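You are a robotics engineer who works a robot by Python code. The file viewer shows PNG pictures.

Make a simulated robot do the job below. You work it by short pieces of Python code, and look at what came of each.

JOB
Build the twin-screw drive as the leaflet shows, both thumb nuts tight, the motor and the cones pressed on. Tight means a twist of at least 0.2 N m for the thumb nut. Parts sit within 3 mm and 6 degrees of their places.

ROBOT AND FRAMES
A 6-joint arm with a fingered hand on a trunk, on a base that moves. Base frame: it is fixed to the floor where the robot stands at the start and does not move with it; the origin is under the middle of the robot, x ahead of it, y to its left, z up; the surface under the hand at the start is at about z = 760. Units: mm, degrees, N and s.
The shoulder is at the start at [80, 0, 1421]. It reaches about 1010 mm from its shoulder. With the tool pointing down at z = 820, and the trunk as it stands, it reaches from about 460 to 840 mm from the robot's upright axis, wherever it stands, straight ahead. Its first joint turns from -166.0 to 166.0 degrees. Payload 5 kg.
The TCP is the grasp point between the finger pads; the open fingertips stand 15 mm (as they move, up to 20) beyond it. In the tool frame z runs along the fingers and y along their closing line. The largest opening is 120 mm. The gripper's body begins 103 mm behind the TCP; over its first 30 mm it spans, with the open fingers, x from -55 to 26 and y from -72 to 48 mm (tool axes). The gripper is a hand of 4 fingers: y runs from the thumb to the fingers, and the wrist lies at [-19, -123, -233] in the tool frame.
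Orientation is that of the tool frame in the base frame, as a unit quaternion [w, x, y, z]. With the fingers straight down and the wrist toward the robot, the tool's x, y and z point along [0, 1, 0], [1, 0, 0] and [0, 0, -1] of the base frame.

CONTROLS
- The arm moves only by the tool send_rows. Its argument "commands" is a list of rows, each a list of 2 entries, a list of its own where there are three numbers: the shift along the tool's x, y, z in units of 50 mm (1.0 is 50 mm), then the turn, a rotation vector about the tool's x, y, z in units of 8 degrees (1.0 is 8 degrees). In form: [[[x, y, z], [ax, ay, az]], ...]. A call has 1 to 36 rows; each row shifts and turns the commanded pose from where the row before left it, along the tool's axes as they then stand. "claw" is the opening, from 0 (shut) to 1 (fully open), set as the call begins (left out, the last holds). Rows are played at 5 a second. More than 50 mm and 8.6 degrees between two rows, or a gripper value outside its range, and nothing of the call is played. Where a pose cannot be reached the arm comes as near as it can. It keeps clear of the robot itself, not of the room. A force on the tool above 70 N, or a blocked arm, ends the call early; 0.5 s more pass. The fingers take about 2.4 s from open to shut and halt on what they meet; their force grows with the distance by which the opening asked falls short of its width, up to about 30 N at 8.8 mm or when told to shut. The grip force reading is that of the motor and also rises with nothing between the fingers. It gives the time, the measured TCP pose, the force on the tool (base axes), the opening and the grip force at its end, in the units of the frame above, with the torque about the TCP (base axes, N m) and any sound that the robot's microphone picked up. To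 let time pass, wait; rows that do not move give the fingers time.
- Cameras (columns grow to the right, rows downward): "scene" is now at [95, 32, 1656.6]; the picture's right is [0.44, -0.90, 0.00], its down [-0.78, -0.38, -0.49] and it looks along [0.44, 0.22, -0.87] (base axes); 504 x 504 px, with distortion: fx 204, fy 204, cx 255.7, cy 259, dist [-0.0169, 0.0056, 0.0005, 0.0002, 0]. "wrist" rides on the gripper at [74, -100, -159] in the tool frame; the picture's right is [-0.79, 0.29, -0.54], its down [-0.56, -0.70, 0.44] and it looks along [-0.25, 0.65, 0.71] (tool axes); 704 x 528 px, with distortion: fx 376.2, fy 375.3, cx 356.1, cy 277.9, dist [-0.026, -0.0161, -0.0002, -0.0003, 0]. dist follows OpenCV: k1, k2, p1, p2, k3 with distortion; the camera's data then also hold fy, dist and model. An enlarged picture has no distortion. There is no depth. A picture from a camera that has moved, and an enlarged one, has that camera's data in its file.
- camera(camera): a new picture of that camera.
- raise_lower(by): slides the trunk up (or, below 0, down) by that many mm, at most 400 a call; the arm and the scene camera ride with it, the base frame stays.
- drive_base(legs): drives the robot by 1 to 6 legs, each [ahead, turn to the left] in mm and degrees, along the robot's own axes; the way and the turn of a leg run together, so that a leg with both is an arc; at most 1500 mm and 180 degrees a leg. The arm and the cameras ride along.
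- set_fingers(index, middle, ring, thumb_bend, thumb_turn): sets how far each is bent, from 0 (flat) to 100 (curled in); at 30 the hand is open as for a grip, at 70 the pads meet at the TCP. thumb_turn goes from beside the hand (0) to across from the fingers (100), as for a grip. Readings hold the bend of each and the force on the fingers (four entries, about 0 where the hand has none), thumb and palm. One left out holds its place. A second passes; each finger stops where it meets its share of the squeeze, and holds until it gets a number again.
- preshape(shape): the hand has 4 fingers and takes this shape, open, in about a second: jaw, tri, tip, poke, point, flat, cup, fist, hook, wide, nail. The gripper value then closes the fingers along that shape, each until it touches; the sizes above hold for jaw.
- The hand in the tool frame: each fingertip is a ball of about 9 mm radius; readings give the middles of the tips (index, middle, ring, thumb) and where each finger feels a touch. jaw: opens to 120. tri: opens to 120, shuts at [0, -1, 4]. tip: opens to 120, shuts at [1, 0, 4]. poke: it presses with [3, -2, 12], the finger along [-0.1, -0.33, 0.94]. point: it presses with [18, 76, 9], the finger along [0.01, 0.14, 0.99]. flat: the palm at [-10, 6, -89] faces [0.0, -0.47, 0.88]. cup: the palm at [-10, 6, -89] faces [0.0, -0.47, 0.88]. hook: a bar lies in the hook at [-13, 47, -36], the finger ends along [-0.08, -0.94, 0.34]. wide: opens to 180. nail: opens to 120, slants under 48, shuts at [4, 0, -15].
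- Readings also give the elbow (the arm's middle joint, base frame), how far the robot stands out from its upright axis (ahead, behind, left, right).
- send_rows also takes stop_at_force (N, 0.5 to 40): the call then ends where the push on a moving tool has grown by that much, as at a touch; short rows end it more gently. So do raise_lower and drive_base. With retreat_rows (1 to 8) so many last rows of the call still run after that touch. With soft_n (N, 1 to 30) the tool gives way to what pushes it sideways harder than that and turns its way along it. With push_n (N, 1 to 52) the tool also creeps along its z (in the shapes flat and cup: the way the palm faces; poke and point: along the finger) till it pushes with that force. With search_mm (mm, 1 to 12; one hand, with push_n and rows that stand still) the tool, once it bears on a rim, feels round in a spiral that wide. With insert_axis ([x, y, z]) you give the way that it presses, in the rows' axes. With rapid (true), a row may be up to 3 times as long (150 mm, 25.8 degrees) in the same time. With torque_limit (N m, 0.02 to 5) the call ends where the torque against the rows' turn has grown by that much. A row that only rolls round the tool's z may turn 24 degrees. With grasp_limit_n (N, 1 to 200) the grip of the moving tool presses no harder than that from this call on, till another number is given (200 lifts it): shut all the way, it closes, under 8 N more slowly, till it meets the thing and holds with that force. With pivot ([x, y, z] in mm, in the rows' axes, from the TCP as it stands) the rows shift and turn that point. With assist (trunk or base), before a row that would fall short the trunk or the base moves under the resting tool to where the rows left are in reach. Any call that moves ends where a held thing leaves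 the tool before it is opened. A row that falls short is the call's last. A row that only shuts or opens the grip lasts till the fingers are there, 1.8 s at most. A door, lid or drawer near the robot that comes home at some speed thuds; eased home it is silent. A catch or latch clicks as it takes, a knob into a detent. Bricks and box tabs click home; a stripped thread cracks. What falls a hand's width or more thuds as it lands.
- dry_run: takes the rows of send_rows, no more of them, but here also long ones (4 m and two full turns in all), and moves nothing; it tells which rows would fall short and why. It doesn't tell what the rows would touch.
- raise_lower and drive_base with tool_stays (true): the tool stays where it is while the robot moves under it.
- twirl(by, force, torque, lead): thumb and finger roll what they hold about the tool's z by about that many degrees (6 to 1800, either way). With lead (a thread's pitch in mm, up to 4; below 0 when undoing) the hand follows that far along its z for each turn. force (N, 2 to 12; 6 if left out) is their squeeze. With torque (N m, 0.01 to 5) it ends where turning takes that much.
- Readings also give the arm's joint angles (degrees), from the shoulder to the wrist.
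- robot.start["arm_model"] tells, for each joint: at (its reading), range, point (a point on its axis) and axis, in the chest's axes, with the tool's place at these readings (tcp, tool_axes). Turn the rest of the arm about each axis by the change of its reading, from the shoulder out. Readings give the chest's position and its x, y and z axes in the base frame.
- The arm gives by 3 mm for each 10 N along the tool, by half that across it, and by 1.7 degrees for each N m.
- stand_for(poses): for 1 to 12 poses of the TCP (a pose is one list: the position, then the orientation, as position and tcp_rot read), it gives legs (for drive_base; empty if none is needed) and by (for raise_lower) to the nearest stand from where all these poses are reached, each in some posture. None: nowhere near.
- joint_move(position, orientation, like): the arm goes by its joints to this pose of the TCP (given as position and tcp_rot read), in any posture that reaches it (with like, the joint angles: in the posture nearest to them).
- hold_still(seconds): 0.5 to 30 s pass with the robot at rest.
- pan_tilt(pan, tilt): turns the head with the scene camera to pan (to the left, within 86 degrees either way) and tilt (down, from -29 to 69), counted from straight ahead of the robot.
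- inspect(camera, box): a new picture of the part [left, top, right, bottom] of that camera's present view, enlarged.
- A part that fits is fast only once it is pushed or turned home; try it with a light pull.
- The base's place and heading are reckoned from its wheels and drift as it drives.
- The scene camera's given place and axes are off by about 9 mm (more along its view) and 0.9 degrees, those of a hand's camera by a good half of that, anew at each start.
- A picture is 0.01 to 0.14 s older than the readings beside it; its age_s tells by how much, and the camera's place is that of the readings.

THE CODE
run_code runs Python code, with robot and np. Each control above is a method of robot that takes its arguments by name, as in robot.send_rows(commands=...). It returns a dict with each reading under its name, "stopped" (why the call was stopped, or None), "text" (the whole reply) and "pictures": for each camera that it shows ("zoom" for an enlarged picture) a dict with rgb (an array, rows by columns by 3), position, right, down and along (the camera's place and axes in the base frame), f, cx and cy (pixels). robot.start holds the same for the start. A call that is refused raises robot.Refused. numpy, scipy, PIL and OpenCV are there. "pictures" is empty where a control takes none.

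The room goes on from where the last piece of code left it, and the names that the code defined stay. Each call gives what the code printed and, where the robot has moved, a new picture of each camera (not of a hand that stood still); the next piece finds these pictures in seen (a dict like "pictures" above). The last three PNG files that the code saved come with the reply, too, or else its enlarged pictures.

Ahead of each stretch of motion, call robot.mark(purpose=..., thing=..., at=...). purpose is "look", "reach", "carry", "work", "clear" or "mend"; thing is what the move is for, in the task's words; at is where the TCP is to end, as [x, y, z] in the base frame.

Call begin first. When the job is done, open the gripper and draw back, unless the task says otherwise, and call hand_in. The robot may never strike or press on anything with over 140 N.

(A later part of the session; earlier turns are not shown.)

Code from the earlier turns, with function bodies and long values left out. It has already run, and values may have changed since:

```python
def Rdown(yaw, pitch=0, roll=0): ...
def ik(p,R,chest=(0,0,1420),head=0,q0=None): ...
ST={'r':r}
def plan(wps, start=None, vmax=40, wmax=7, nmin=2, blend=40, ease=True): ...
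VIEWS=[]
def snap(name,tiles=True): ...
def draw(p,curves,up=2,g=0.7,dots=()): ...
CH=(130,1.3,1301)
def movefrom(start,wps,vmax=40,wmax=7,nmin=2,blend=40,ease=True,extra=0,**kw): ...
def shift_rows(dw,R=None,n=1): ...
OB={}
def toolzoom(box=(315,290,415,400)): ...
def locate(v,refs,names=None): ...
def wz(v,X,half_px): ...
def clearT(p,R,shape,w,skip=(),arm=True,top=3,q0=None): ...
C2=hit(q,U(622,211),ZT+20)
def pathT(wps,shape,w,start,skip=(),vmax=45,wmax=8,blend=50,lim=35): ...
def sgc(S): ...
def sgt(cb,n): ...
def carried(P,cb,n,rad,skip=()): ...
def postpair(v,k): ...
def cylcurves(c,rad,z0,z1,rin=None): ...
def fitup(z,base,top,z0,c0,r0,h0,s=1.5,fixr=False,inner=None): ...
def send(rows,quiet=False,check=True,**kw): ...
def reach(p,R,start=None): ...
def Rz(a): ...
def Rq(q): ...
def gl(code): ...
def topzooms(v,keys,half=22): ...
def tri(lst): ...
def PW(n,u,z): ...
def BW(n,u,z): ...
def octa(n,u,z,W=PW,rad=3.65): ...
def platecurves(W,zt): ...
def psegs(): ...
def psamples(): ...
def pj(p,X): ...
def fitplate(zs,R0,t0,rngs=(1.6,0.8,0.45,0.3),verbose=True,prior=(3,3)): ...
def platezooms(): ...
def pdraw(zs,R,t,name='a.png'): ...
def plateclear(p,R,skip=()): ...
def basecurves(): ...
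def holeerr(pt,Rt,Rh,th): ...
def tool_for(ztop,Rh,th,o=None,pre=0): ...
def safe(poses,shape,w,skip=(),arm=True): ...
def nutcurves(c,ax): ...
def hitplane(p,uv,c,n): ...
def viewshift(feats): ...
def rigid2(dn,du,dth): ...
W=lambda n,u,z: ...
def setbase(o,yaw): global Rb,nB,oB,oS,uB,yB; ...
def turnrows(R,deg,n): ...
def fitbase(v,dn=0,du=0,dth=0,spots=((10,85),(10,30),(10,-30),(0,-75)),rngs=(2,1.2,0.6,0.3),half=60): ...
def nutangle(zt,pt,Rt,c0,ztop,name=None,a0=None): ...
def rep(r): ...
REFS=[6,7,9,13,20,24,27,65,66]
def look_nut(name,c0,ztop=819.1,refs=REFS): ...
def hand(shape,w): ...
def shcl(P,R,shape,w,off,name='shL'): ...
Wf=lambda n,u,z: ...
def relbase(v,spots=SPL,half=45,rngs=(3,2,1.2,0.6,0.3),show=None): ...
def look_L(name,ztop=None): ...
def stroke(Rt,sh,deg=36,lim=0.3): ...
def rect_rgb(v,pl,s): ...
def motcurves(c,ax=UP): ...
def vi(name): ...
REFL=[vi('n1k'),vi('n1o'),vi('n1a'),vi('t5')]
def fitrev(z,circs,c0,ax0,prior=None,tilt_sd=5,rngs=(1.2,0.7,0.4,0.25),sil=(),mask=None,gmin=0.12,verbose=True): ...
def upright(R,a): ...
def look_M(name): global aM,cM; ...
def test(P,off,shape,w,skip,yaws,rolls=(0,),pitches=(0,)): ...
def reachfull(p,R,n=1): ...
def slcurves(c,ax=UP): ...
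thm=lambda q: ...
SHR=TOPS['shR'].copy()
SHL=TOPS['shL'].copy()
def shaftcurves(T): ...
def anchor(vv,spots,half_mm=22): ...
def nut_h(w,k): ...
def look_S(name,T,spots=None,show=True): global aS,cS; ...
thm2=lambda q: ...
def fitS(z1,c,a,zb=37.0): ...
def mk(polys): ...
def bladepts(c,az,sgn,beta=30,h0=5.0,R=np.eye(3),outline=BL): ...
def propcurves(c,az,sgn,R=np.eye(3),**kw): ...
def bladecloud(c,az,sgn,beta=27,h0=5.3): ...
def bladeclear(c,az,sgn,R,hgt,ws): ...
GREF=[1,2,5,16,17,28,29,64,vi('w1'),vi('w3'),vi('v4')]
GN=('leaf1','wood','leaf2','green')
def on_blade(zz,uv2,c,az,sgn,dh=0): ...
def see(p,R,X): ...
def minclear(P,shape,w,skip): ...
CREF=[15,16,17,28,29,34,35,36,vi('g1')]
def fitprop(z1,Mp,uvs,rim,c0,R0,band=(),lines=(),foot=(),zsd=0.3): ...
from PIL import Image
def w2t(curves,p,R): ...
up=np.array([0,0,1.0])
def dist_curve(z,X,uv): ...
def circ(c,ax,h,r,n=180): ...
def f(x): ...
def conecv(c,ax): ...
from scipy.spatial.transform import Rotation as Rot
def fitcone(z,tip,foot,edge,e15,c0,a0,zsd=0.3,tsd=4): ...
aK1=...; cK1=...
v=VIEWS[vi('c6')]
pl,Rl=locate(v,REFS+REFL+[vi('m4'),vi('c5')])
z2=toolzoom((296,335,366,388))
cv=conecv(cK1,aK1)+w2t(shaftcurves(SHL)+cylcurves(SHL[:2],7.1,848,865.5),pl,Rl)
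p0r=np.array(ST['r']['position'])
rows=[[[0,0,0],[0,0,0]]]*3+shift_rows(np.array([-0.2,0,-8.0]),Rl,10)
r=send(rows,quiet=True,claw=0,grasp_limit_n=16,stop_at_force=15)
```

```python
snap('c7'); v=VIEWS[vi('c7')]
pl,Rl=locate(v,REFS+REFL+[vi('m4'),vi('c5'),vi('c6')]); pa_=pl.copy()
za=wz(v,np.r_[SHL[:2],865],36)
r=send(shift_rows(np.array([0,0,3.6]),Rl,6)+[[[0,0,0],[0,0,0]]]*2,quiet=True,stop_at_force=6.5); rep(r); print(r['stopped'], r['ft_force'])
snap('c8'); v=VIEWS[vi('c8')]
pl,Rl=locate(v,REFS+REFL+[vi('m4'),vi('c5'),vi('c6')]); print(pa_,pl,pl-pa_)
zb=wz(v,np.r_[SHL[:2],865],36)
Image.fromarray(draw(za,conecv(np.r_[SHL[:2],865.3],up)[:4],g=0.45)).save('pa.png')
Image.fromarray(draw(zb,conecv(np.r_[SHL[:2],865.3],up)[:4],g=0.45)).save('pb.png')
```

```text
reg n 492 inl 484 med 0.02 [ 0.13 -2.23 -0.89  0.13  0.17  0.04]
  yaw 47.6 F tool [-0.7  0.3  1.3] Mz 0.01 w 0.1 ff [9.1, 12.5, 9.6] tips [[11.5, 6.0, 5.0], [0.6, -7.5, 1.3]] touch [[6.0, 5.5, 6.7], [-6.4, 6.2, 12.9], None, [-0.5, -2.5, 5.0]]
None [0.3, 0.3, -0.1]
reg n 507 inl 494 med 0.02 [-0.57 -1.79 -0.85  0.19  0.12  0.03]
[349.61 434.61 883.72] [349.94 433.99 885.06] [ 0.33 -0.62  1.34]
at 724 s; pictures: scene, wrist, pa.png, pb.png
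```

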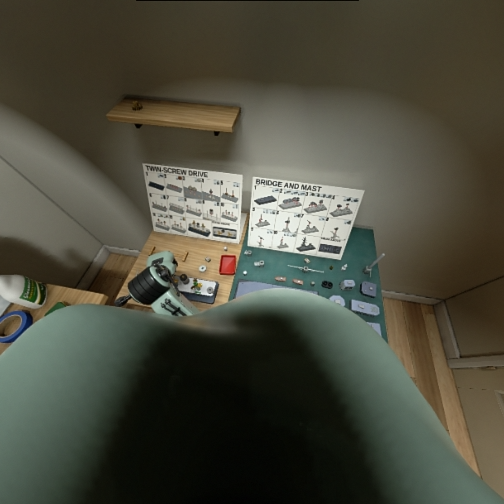

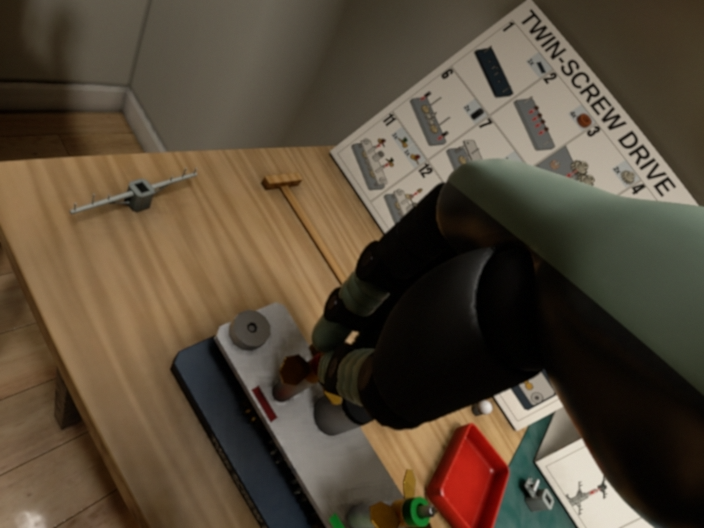

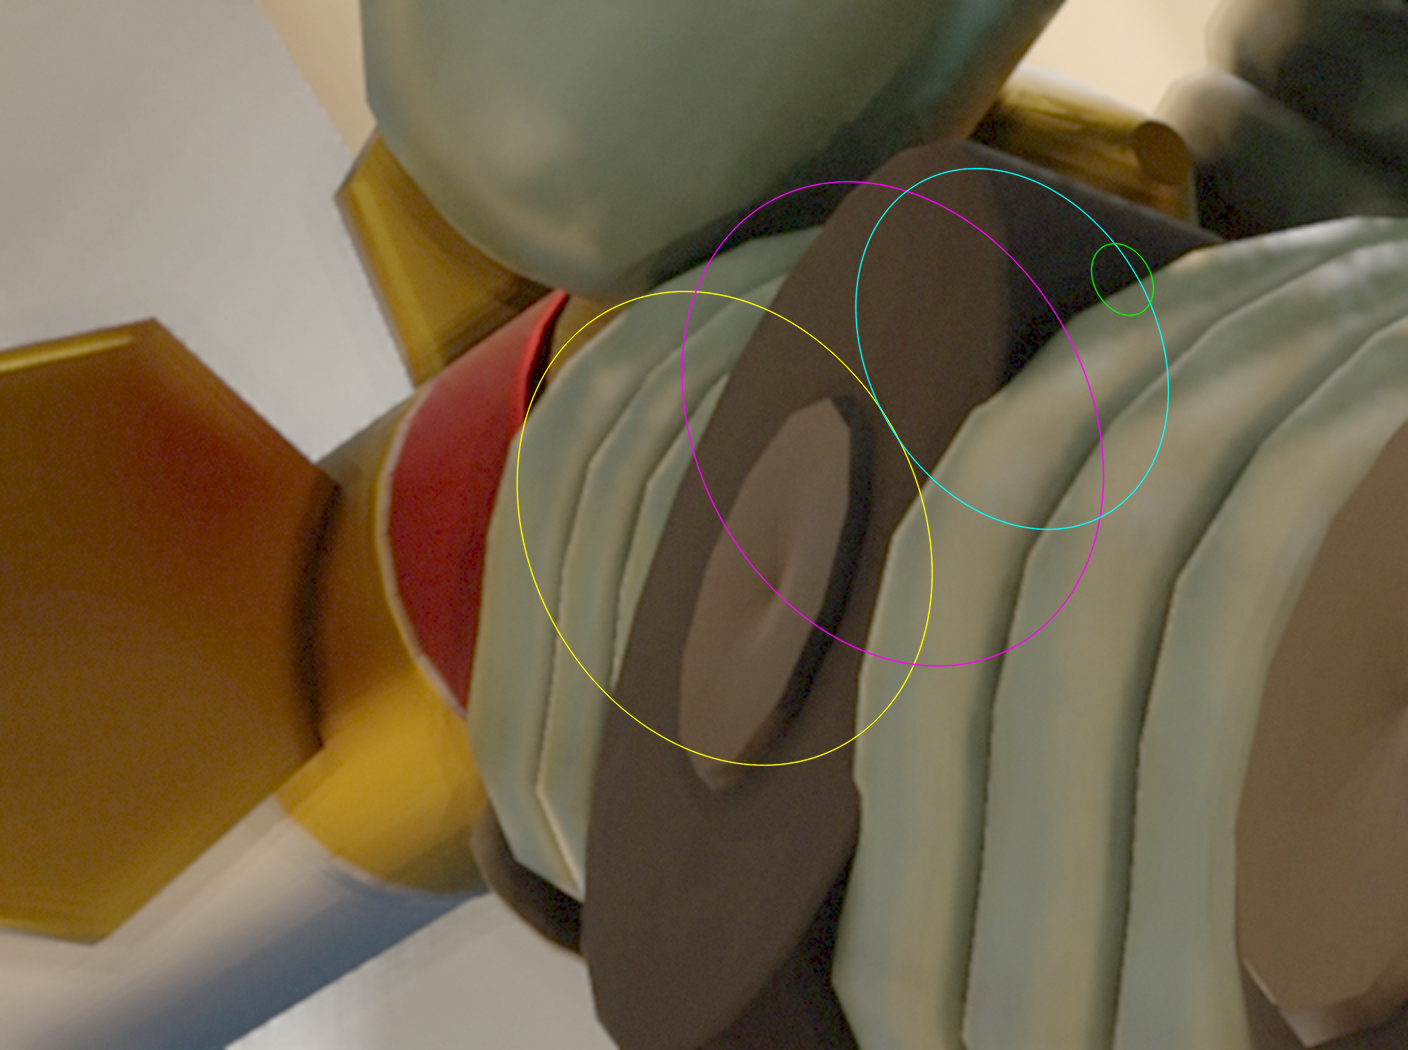

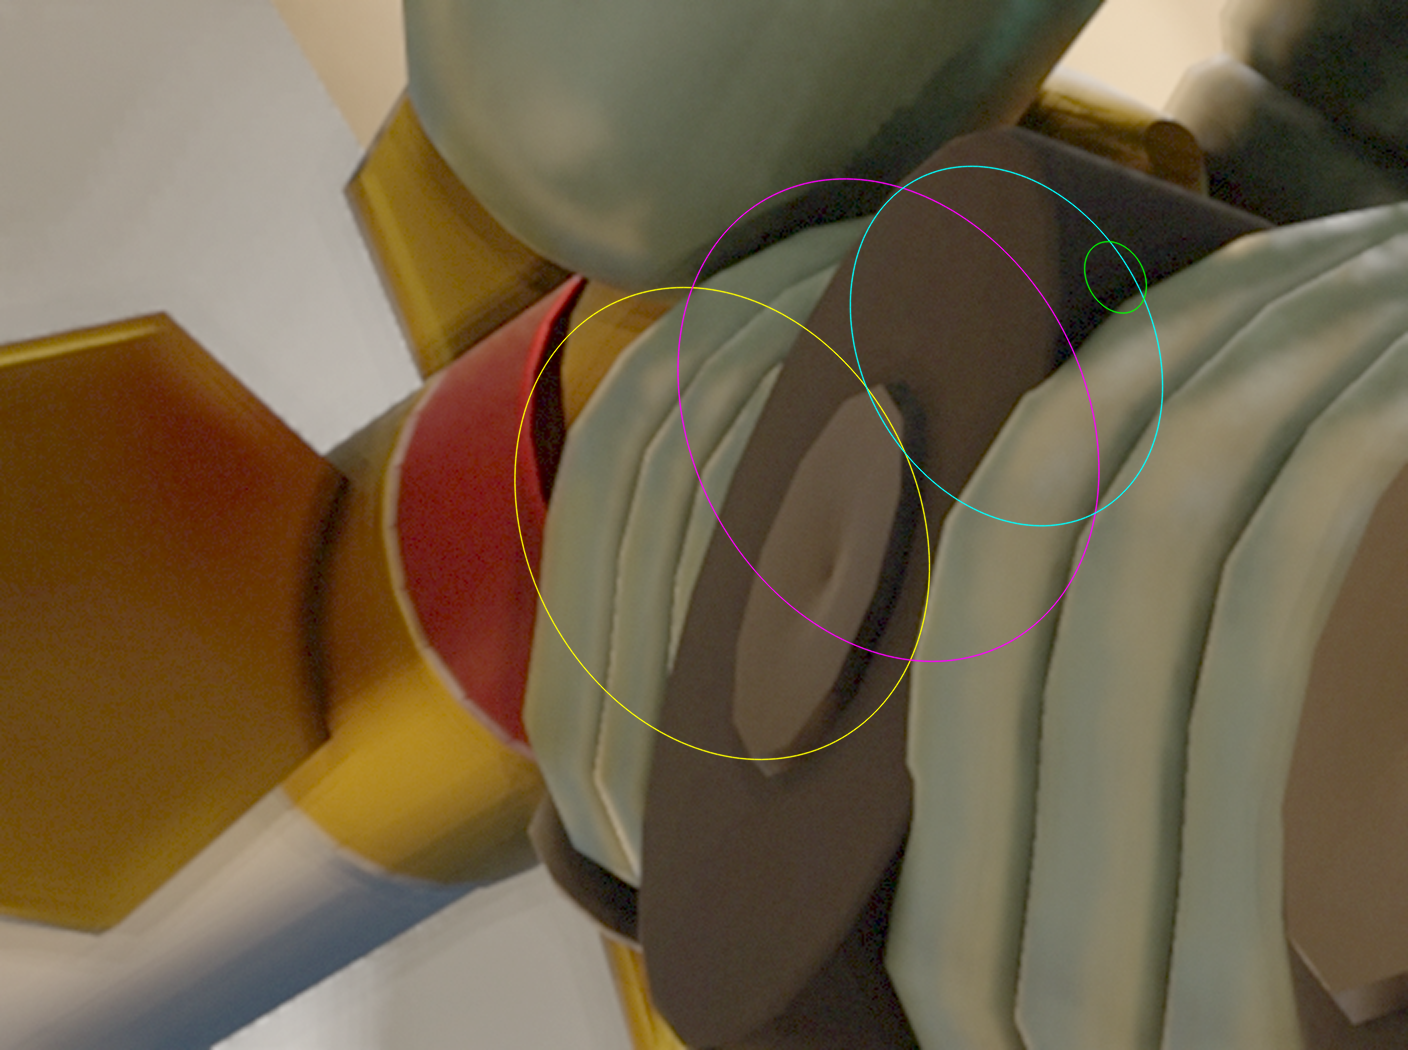

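```python
robot.mark(purpose='clear',thing='first cone',at=[float(x) for x in pl+28*up])
r=send([[[0,0,0],[0,0,0]]]*4,quiet=True,claw=23/120); rep(r); print(r['stopped'], r['ft_force'])
snap('c9'); v=VIEWS[vi('c9')]
pl,Rl=locate(v,REFS+REFL+[vi('m4'),vi('c5'),vi('c6')]); print(pl)
zb=wz(v,np.r_[SHL[:2],865],36)
Image.fromarray(draw(zb,conecv(np.r_[SHL[:2],865.3],up)[:4]+cylcurves(SHL[:2],7.1,848,865.5),g=0.45)).save('pb.png')
```

```text
yaw 47.6 F tool [-0.2 -0.   0.3] Mz -0.01 w 23.4 ff [0.1, 0.0, 0.0] tips [[11.6, 19.9, 4.6], [0.4, -21.2, 3.9]] touch None
None [0.2, -0.3, -0.6]
reg n 504 inl 490 med 0.02 [-0.68 -1.23 -0.56  0.16  0.05  0.02]
[349.66 434.03 885.22]
at 726 s; pictures: scene, wrist, pb.png
```

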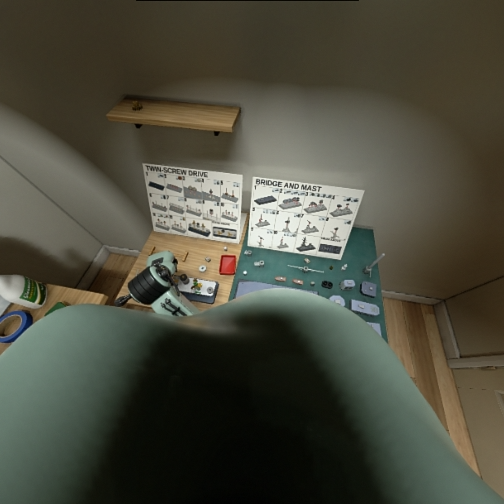

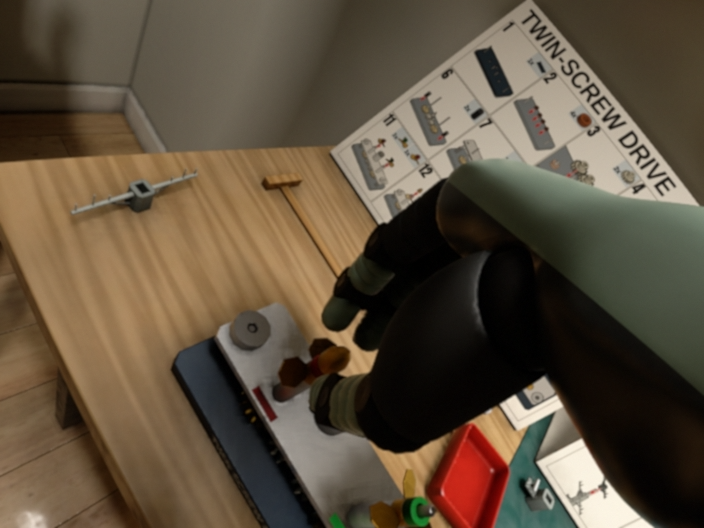

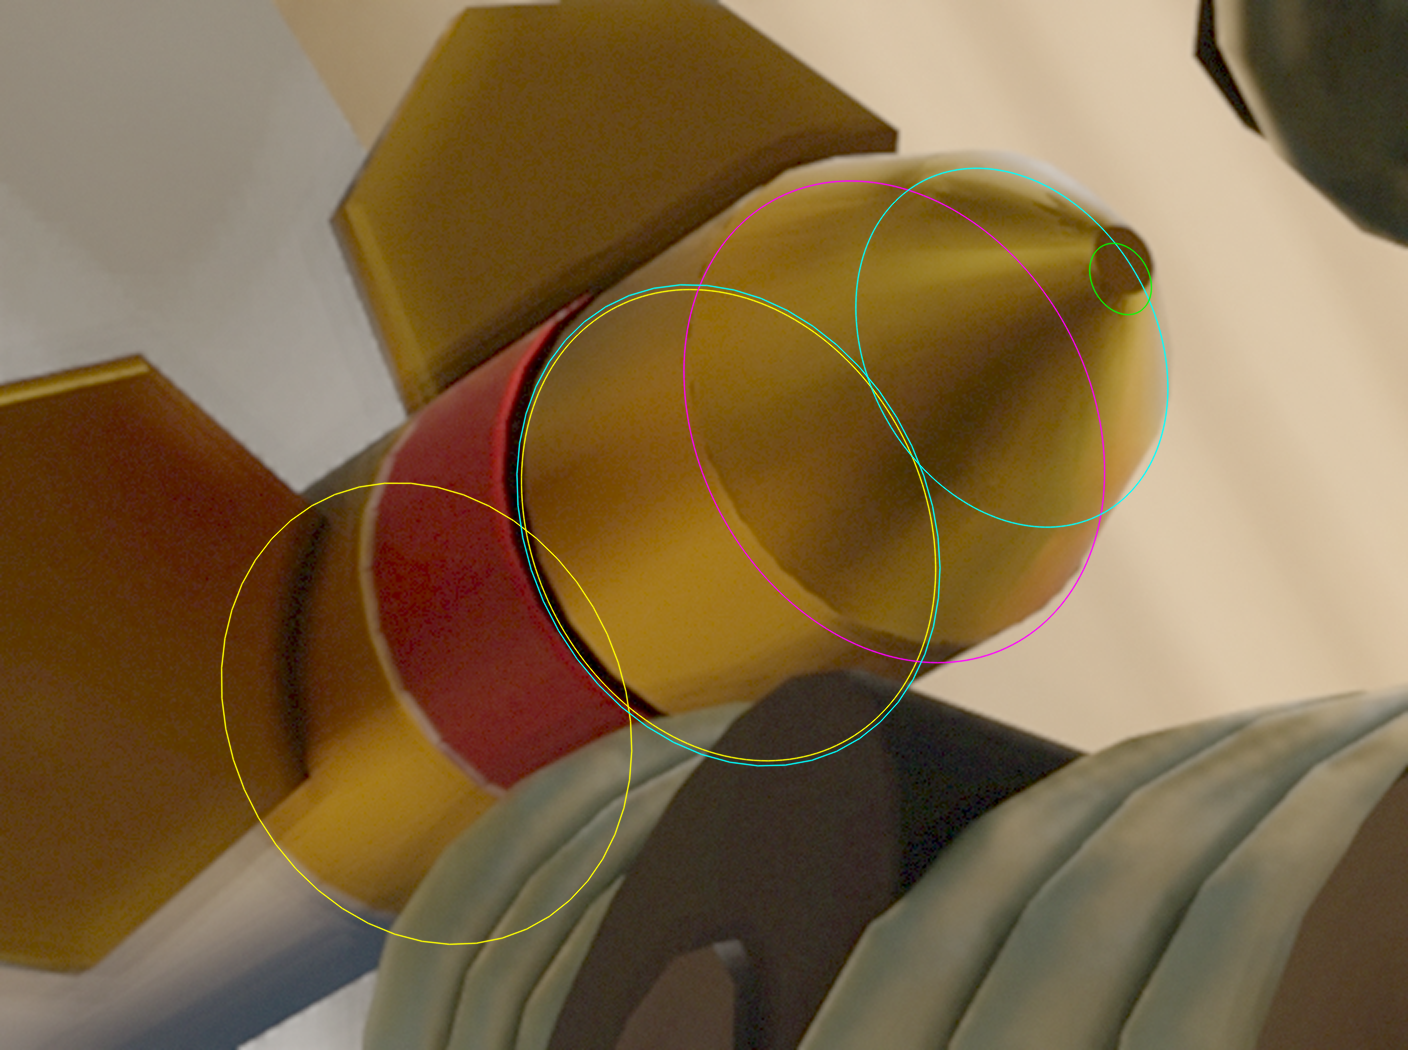

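```python
del OB['cone1']
OB['coneL']=('c',SHL[:2].copy(),7,880,865); OB['coneLt']=('c',SHL[:2].copy(),4,886.2,865)
RG2=Rdown(44)@Rot.from_euler('x',-3,degrees=True).as_matrix()
offG=np.array([-0.1,1.5,4.2])
pG2=C2+12.0*up-RG2@offG
print(pG2, clearT(pG2,RG2,'tri',23,skip=('cone2','cone2t'),top=6))
wps=[(pl+27*up,Rl),(np.array([430,400,916.]),Rl),(np.array([590,130,890.]),RG2),(np.array([pG2[0]-12,pG2[1]+14,848.]),RG2),(pG2+27*up,RG2)]
P=pathT(wps,'tri',23,(pl,Rl),skip=(),vmax=42,blend=30)
```

```text
[720.62 -91.22 777.42] ([('table', 1.6, 15), ('spiret', 17.9, 49), ('leaf0', 17.9, 30), ('house1', 20.6, 21), ('spire', 21.5, 49), ('house1b', 24.1, 19)], 'q=[ 25.  15.  96.  37. -94. -61.] err=0')
0 [350. 434. 885.] [('coneL', 5.7, 15), ('coneLt', 8.6, 15)] q=[-80.   3. 132. -21. -98.  22.] err=0
1 [350. 434. 902.] [('coneLt', 11.6, 15), ('coneL', 13.1, 15)] q=[ -80.    4.  134.  -21. -101.   20.] err=0
2 [371. 425. 913.] [('coneLt', 21.3, 15), ('coneL', 24.2, 15)] q=[ -76.    5.  136.  -19. -103.   17.] err=0
18 [717. -87. 817.] [('cone2t', 26.4, 15), ('cone2', 33.9, 15)] q=[ 25.  16. 102.  37. -99. -57.] err=0
19 [721. -91. 804.] [('cone2t', 16.0, 15), ('cone2', 22.1, 15)] q=[ 25.  16. 100.  37. -97. -58.] err=0
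rows 19 max dq 9.0
at 726 s; pictures: none, as the robot has not moved
```

```python
wps[0]=(pl+30*up,Rl); wps[1]=(np.array([430,400,918.]),Rl); wps[-1]=(pG2+29*up,RG2)
robot.mark(purpose='reach',thing='second cone',at=[float(x) for x in pG2])
r=movefrom((pl,Rl),wps,vmax=42,wmax=8,blend=25,quiet=True); rep(r); print(r['stopped'])
snap('d1'); v=VIEWS[vi('d1')]
print(GREF,GN,CREF)
pl,Rl=locate(v,list(GREF)+list(CREF),names=('leaf2','green'))
print(pl,Rl, wps[-1][0])
za=wz(v,C2+10*up,35)
Image.fromarray(draw(za,conecv(C2,up)[:4],g=0.6)).save('pa.png')
```

```text
yaw 44.5 F tool [-0.2  0.3  1.6] Mz 0.01 w 23.3 ff [0.0, 0.0, 0.0] tips [[11.6, 19.9, 4.6], [0.4, -21.2, 3.9]] touch None
None
[1, 2, 5, 16, 17, 28, 29, 64, 138, 140, 134] ('leaf1', 'wood', 'leaf2', 'green') [15, 16, 17, 28, 29, 34, 35, 36, 151]
reg n 150 inl 150 med 0.05 [-0.68 -0.47 -0.58  0.1   0.02  0.06]
[721.88 -89.87 808.82] [[-0.7   0.71  0.04]
 [ 0.71  0.7   0.03]
 [-0.    0.05 -1.  ]] [720.62 -91.22 806.42]
at 730 s; pictures: scene, wrist, pa.png
```

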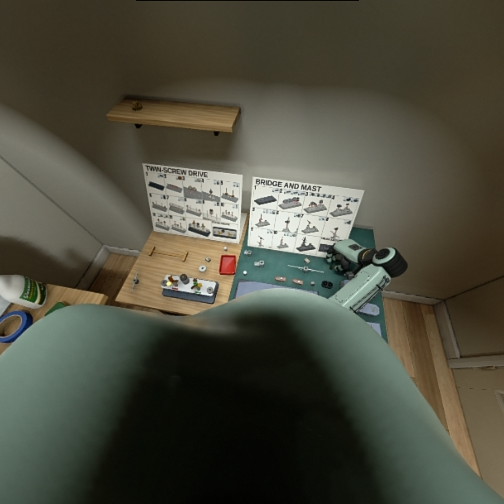

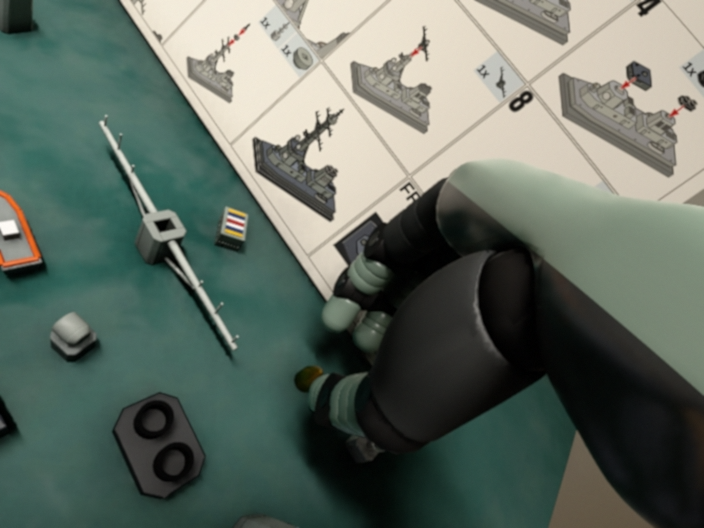

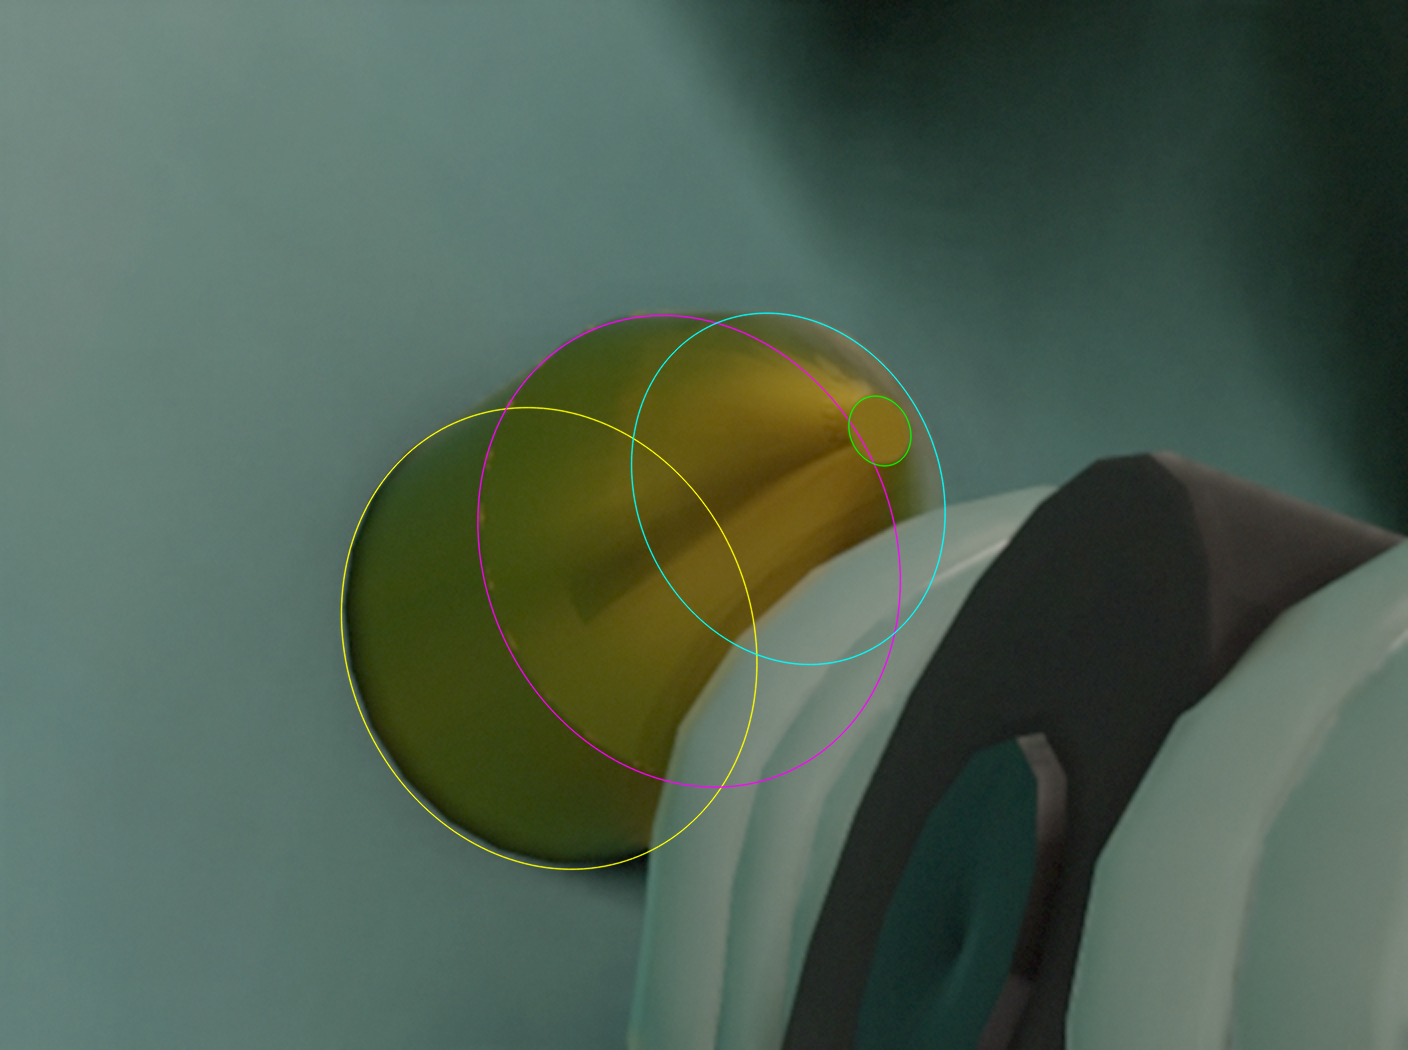

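```python
pG2=C2+11.6*up-RG2@offG
r=movefrom((pl,Rl),[(pG2+10*up,RG2),(pG2,RG2)],vmax=7,wmax=2,blend=3,quiet=True,stop_at_force=2.0)
rep(r); print(r['stopped'])
snap('d2'); v=VIEWS[vi('d2')]
pl,Rl=locate(v,list(GREF)+list(CREF)+[vi('d1')],names=('leaf2','green'))
print(pl, pl-pG2, 'cone in tool', Rl.T@(C2+12.2*up-pl))
za=wz(v,C2+10*up,45)
Image.fromarray(draw(za,conecv(C2,up)[:4],g=0.6)).save('pa.png')
```

```text
NOTE ["stopped in row 7: the force on the tool changed by as much as was asked; the commanded pose now lies on the row's line, as far along as the tool got"]
  yaw 43.7 F tool [ 0.1 -0.2 -0.4] Mz -0.01 w 22.8 ff [0.0, 0.1, 0.1] tips [[11.6, 19.9, 4.6], [0.5, -21.0, 4.3]] touch None
stopped in row 7: the force on the tool changed by as much as was asked; the commanded pose now lies on the row's line, as far along as the tool got
reg n 197 inl 197 med 0.03 [-0.82  0.6  -0.44  0.07  0.03  0.07]
[720.18 -90.47 777.25] [-0.44  0.75  0.24] cone in tool [-0.93  1.33  3.83]
at 732 s; pictures: scene, wrist, pa.png
```

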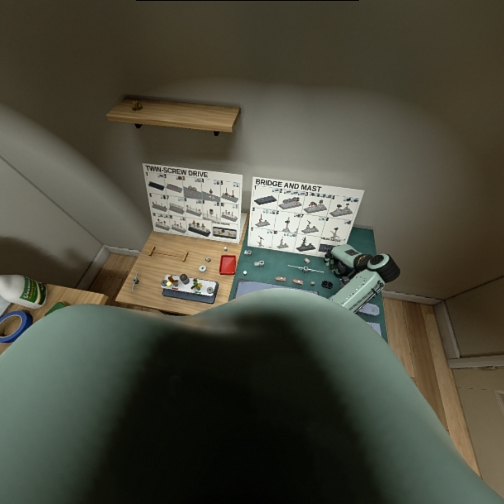

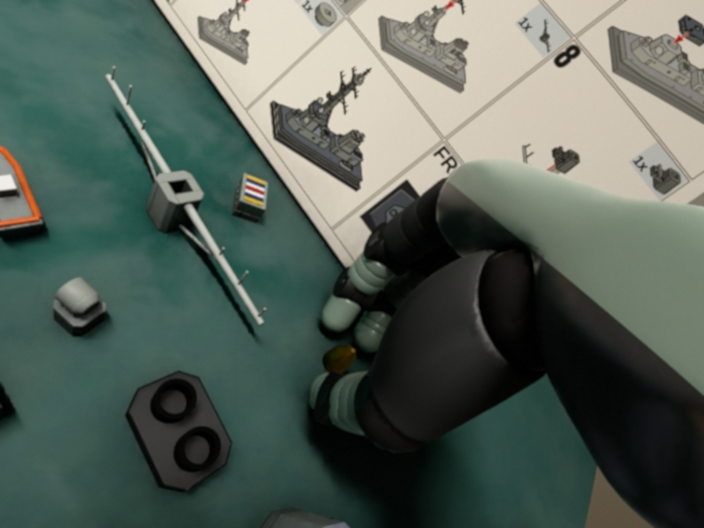

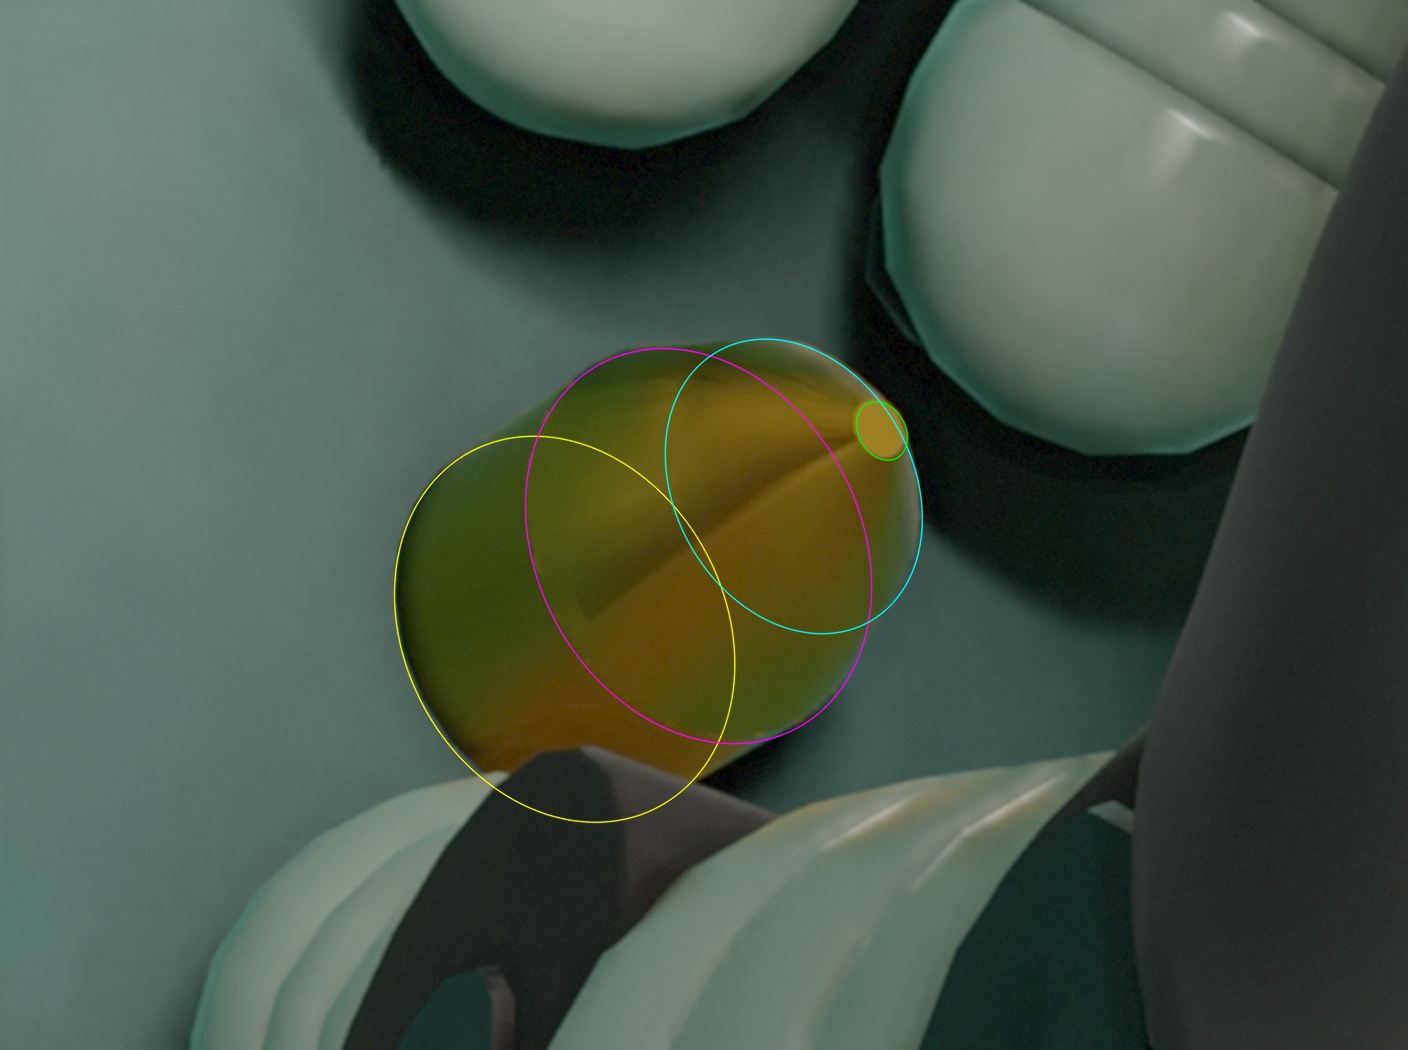

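```python
d=Rl@np.array([-0.75,0,0])+np.array([0,0,0.4])
r=send(shift_rows(d,Rl,1)+[[[0,0,0],[0,0,0]]]*6,quiet=True,claw=0,grasp_limit_n=5); rep(r); print(r['fingertips'])
snap('d3'); v=VIEWS[vi('d3')]
pl,Rl=locate(v,list(GREF)+list(CREF)+[vi('d1'),vi('d2')],names=('leaf2','green'))
cK=Rl.T@(C2-pl); aK=Rl.T@up
print(pl, 'cone in tool', cK, aK)
z1=toolzoom((300,325,380,395))
Image.fromarray(draw(z1,conecv(cK,aK),g=0.5)).save('pa.png')
```

```text
yaw 43.7 F tool [-0.1  0.1 -0.5] Mz 0.03 w 2.6 ff [1.2, 2.6, 2.8] tips [[10.7, 8.2, 5.4], [-0.9, -11.8, 3.8]] touch [[5.6, 4.6, 7.7], [-6.4, 7.3, 7.5], None, [0.0, -4.0, 6.3]]
[[10.7, 8.2, 5.4], [-10.6, 12.1, 4.8], [-33.2, -6.8, -73.1], [-0.9, -11.8, 3.8]]
reg n 300 inl 300 med 0.03 [-0.74  0.6  -0.4   0.07  0.01  0.07]
[720.28 -90.41 777.36] cone in tool [-0.88  0.6  16.11] [-0.    0.05 -1.  ]
at 735 s; pictures: scene, wrist, pa.png
```

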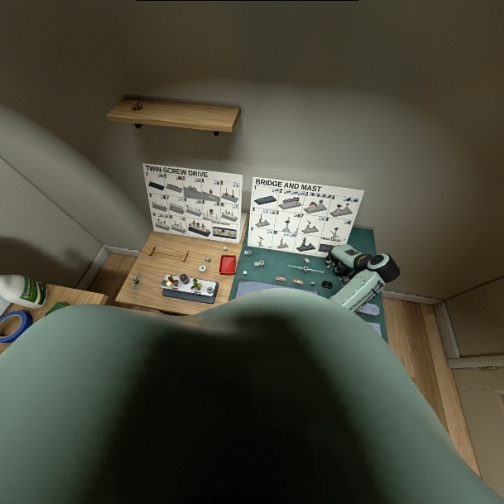

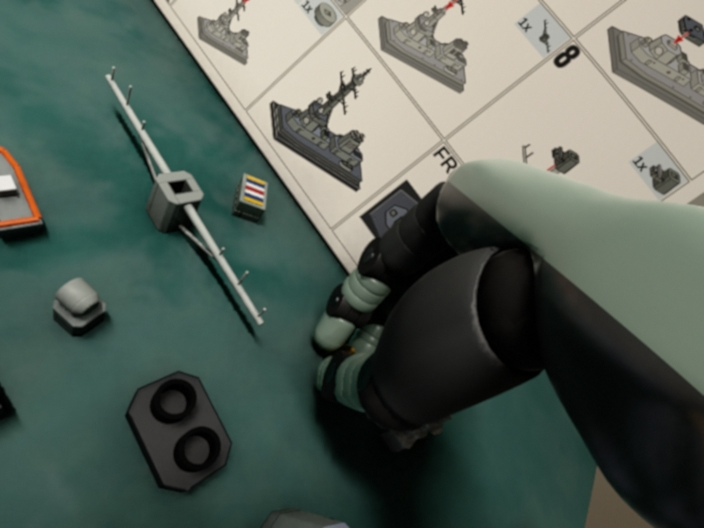

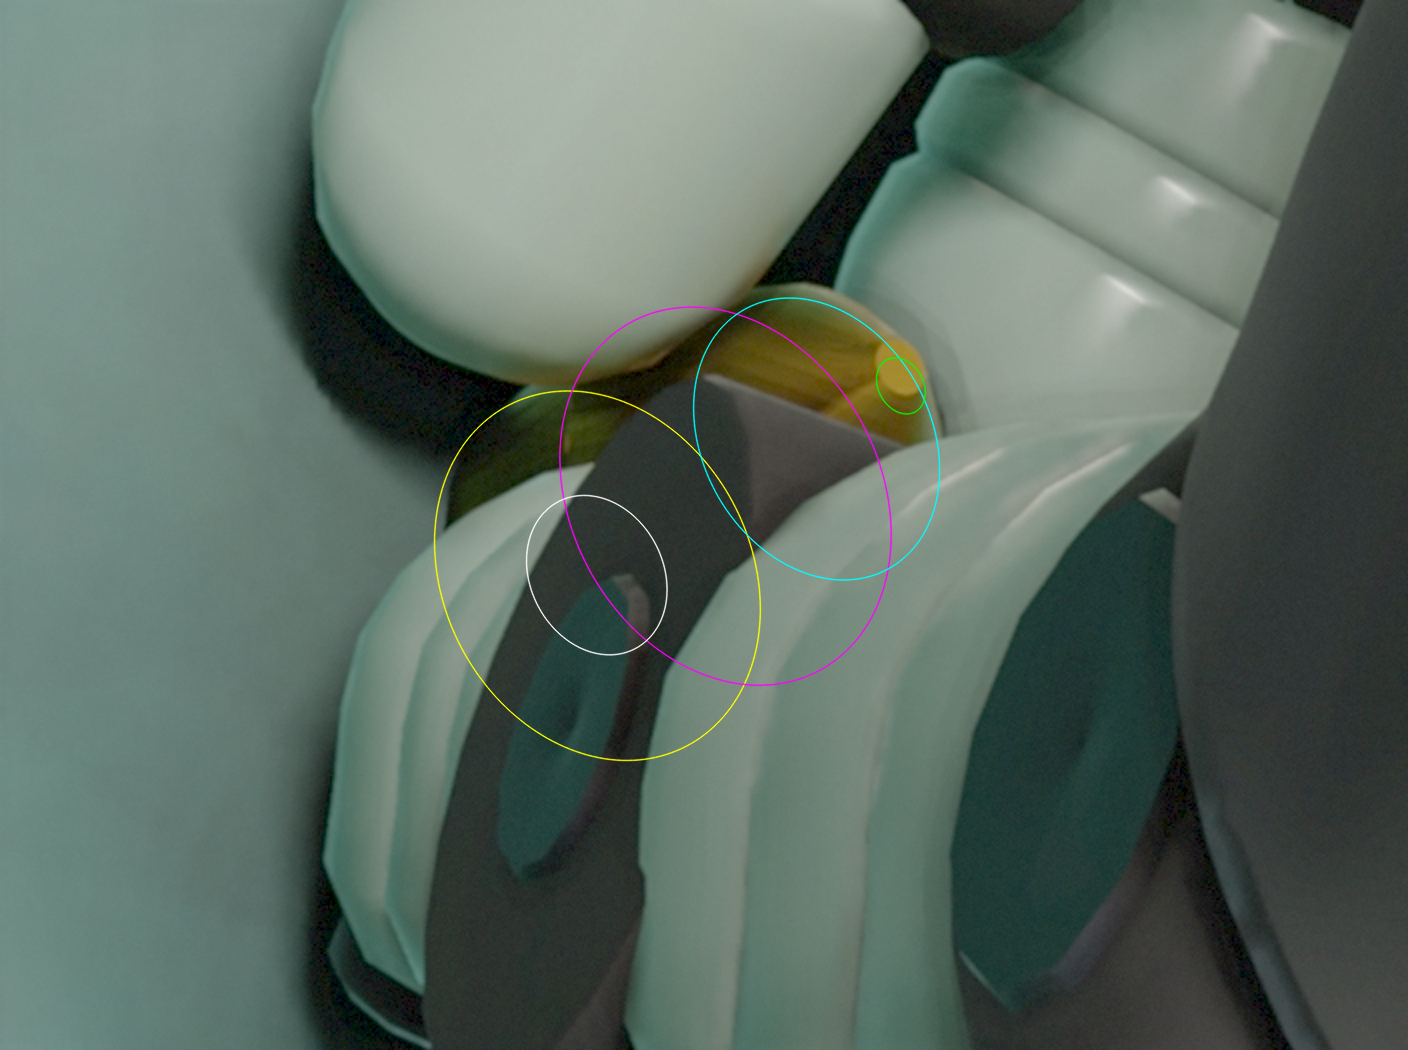

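```python
RRr=upright(Rdown(46),aK)
pHR=SHR+7*up-RRr@cK
robot.mark(purpose='carry',thing='second cone',at=[float(x) for x in pHR-16.5*up])
r=send([[[0,0,0],[0,0,0]]]+shift_rows(np.array([0,0,3.]),Rl,1)+shift_rows(np.array([0,0,21.]),Rl,3),quiet=True); rep(r); print(r['stopped'])
snap('d4'); v=VIEWS[vi('d4')]
pl,Rl=locate(v,list(GREF)+list(CREF)+[vi('d1'),vi('d2')],names=('leaf2','green'))
print(pl)
z2=toolzoom((296,335,366,388))
Image.fromarray(draw(z2,conecv(cK,aK),g=0.5)).save('pa.png')
```

```text
yaw 43.7 F tool [ 0.3 -1.1  0.5] Mz 0.01 w 2.6 ff [1.3, 2.4, 2.8] tips [[10.7, 8.2, 5.4], [-0.9, -11.8, 3.8]] touch [[4.3, 5.0, 8.5], [-6.3, 6.9, 6.7], None, [0.4, -3.9, 7.2]]
None
reg n 360 inl 360 med 0.03 [-0.43 -0.25 -0.76  0.08 -0.05 -0.05]
[720.08 -91.09 801.61]
at 736 s; pictures: scene, wrist, pa.png
```

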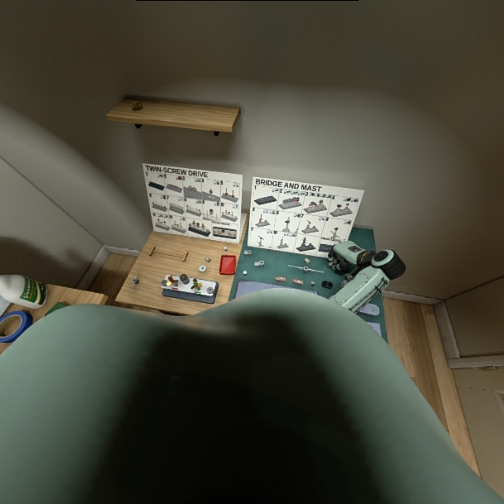

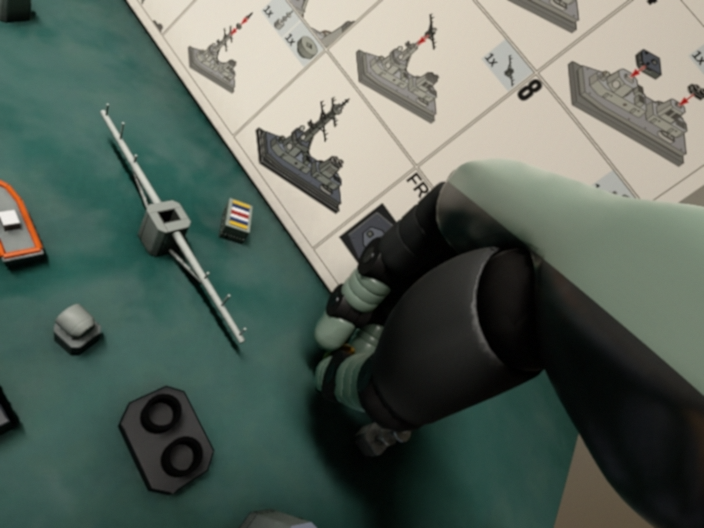

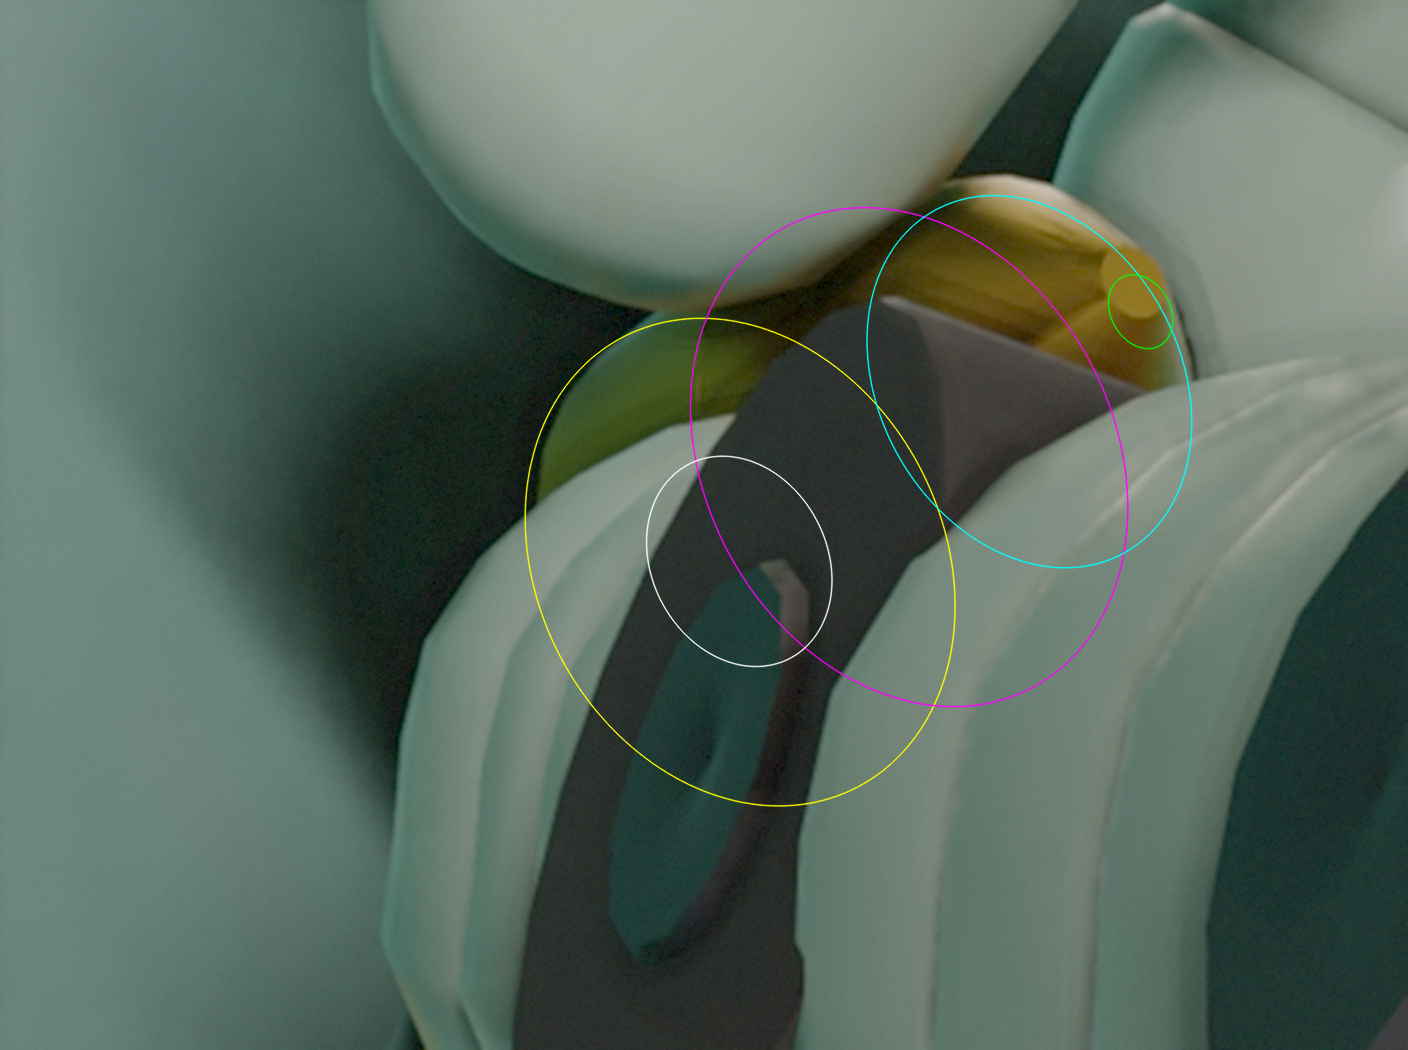

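```python
cK2,aK2=fitcone(z2,(1134,282),[(655,312),(610,345),(570,392),(545,450),(539,495)],[(703,325),(698,385)],[(960,178),(1010,174),(1055,186),(1182,335),(1194,378)],cK,aK)
RRr=upright(Rdown(46),aK2)
pHR=SHR+np.array([-0.3,0.6,0])+8*up-RRr@cK2
print(pHR,RRr)
wps=[(pl+np.array([-10,12,45.]),Rl),(np.array([590,130,885.]),RRr),(np.array([435,318,906.]),RRr),(pHR,RRr)]
OB.pop('cone2'); OB.pop('cone2t')
P=pathT(wps,'tri',5,(pl,Rl),skip=(),vmax=40,blend=30)
P=plan(wps,start=(pl,Rl),vmax=40,wmax=8,blend=30)
print(carried(P,cK2,aK2,7))
print([ik(p,R,CH)[0][2].round() if False else None for p,R in P][:0])
for p,R in P[-6:]: print(np.round(p), clearT(p,R,'tri',5)[1])
```

```text
cone [-1.49  1.6  16.44] drot [-0.6 -2.5] rms 0.97 sd [0.1  0.17 0.27 0.26 0.18]
[375.52 346.92 899.61] [[-0.72  0.69 -0.  ]
 [ 0.69  0.72  0.06]
 [ 0.04  0.04 -1.  ]]
0 [720. -91. 802.] [('table', 26.3, 15), ('spire', 31.7, 16)] q=[ 25.  15. 100.  37. -97. -58.] err=0
15 [411. 330. 903.] [('shR', 29.0, 0), ('propRb', 33.1, 15)] q=[ -59.   -5.  145.   -6. -102.   10.] err=0
16 [387. 341. 901.] [('shR', 14.0, 15), ('propR', 22.0, 15)] q=[ -65.   -5.  145.  -10. -102.   14.] err=0
17 [376. 347. 900.] [('shR', 12.6, 15), ('propR', 20.6, 15)] q=[ -68.   -5.  145.  -12. -102.   16.] err=0
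rows 17 max dq 9.0
[(35.0, 'spireb'), (39.7, 'yard2'), (46.0, 'yard2'), (50.6, 'yard2'), (55.5, 'yard2'), (61.8, 'yard2'), (68.2, 'yard2'), (77.1, 'yard2'), (87.6, 'tower1'), (85.2, 'tower1'), (86.9, 'bdeck'), (85.4, 'bdeck'), (87.5, 'bdeck'), (86.0, 'top'), (54.8, 'propRb'), (29.9, 'propRb'), (8.7, 'shR'), (7.8, 'shR')]
[]
[493. 247. 898.] q=[ -32.   -6.  145.   11. -101.   -8.] err=0
[468. 278. 901.] q=[ -41.   -5.  146.    5. -101.   -2.] err=0
[443. 307. 904.] q=[ -50.   -5.  146.   -0. -102.    4.] err=0
[411. 330. 903.] q=[ -59.   -5.  145.   -6. -102.   10.] err=0
[387. 341. 901.] q=[ -65.   -5.  145.  -10. -102.   14.] err=0
[376. 347. 900.] q=[ -68.   -5.  145.  -12. -102.   16.] err=0
at 736 s; pictures: none, as the robot has not moved
```

```python
wps=[(pl+np.array([-10,12,45.]),Rl),(np.array([600,145,885.]),RRr),(np.array([445,330,904.]),RRr),(pHR+0.5*up,RRr)]
r=movefrom((pl,Rl),wps,vmax=40,wmax=8,blend=30,quiet=True); rep(r); print(r['stopped'])
snap('d5'); v=VIEWS[vi('d5')]
pl,Rl=locate(v,REFS+REFL[:2]+[vi('m4'),vi('g2'),vi('c5')])
print('cone bottom',pl+Rl@cK2,'axis',Rl@aK2, SHR)
z2=toolzoom((290,335,366,392))
cv=conecv(cK2,aK2)+w2t(shaftcurves(SHR)+cylcurves(SHR[:2],7.1,848,865.5),pl,Rl)
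Image.fromarray(draw(z2,[],g=0.45)).save('pa.png')
Image.fromarray(draw(z2,cv,g=0.45)).save('pb.png')
```

```text
yaw 45.9 F tool [ 0.8 -0.  -0.5] Mz -0.01 w 3.0 ff [0.8, 3.8, 3.8] tips [[10.7, 8.2, 5.4], [0.2, -11.0, 3.3]] touch [[4.2, 5.3, 7.0], [-6.4, 7.2, 7.4], None, [-1.1, -4.3, 5.7]]
None
reg n 593 inl 574 med 0.03 [-0.05 -0.73 -0.7   0.01  0.18 -0.08]
cone bottom [379.06 347.1  884.91] axis [-0. -0.  1.] [377.97 347.39 875.2 ]
at 740 s; pictures: scene, wrist, pa.png, pb.png
```

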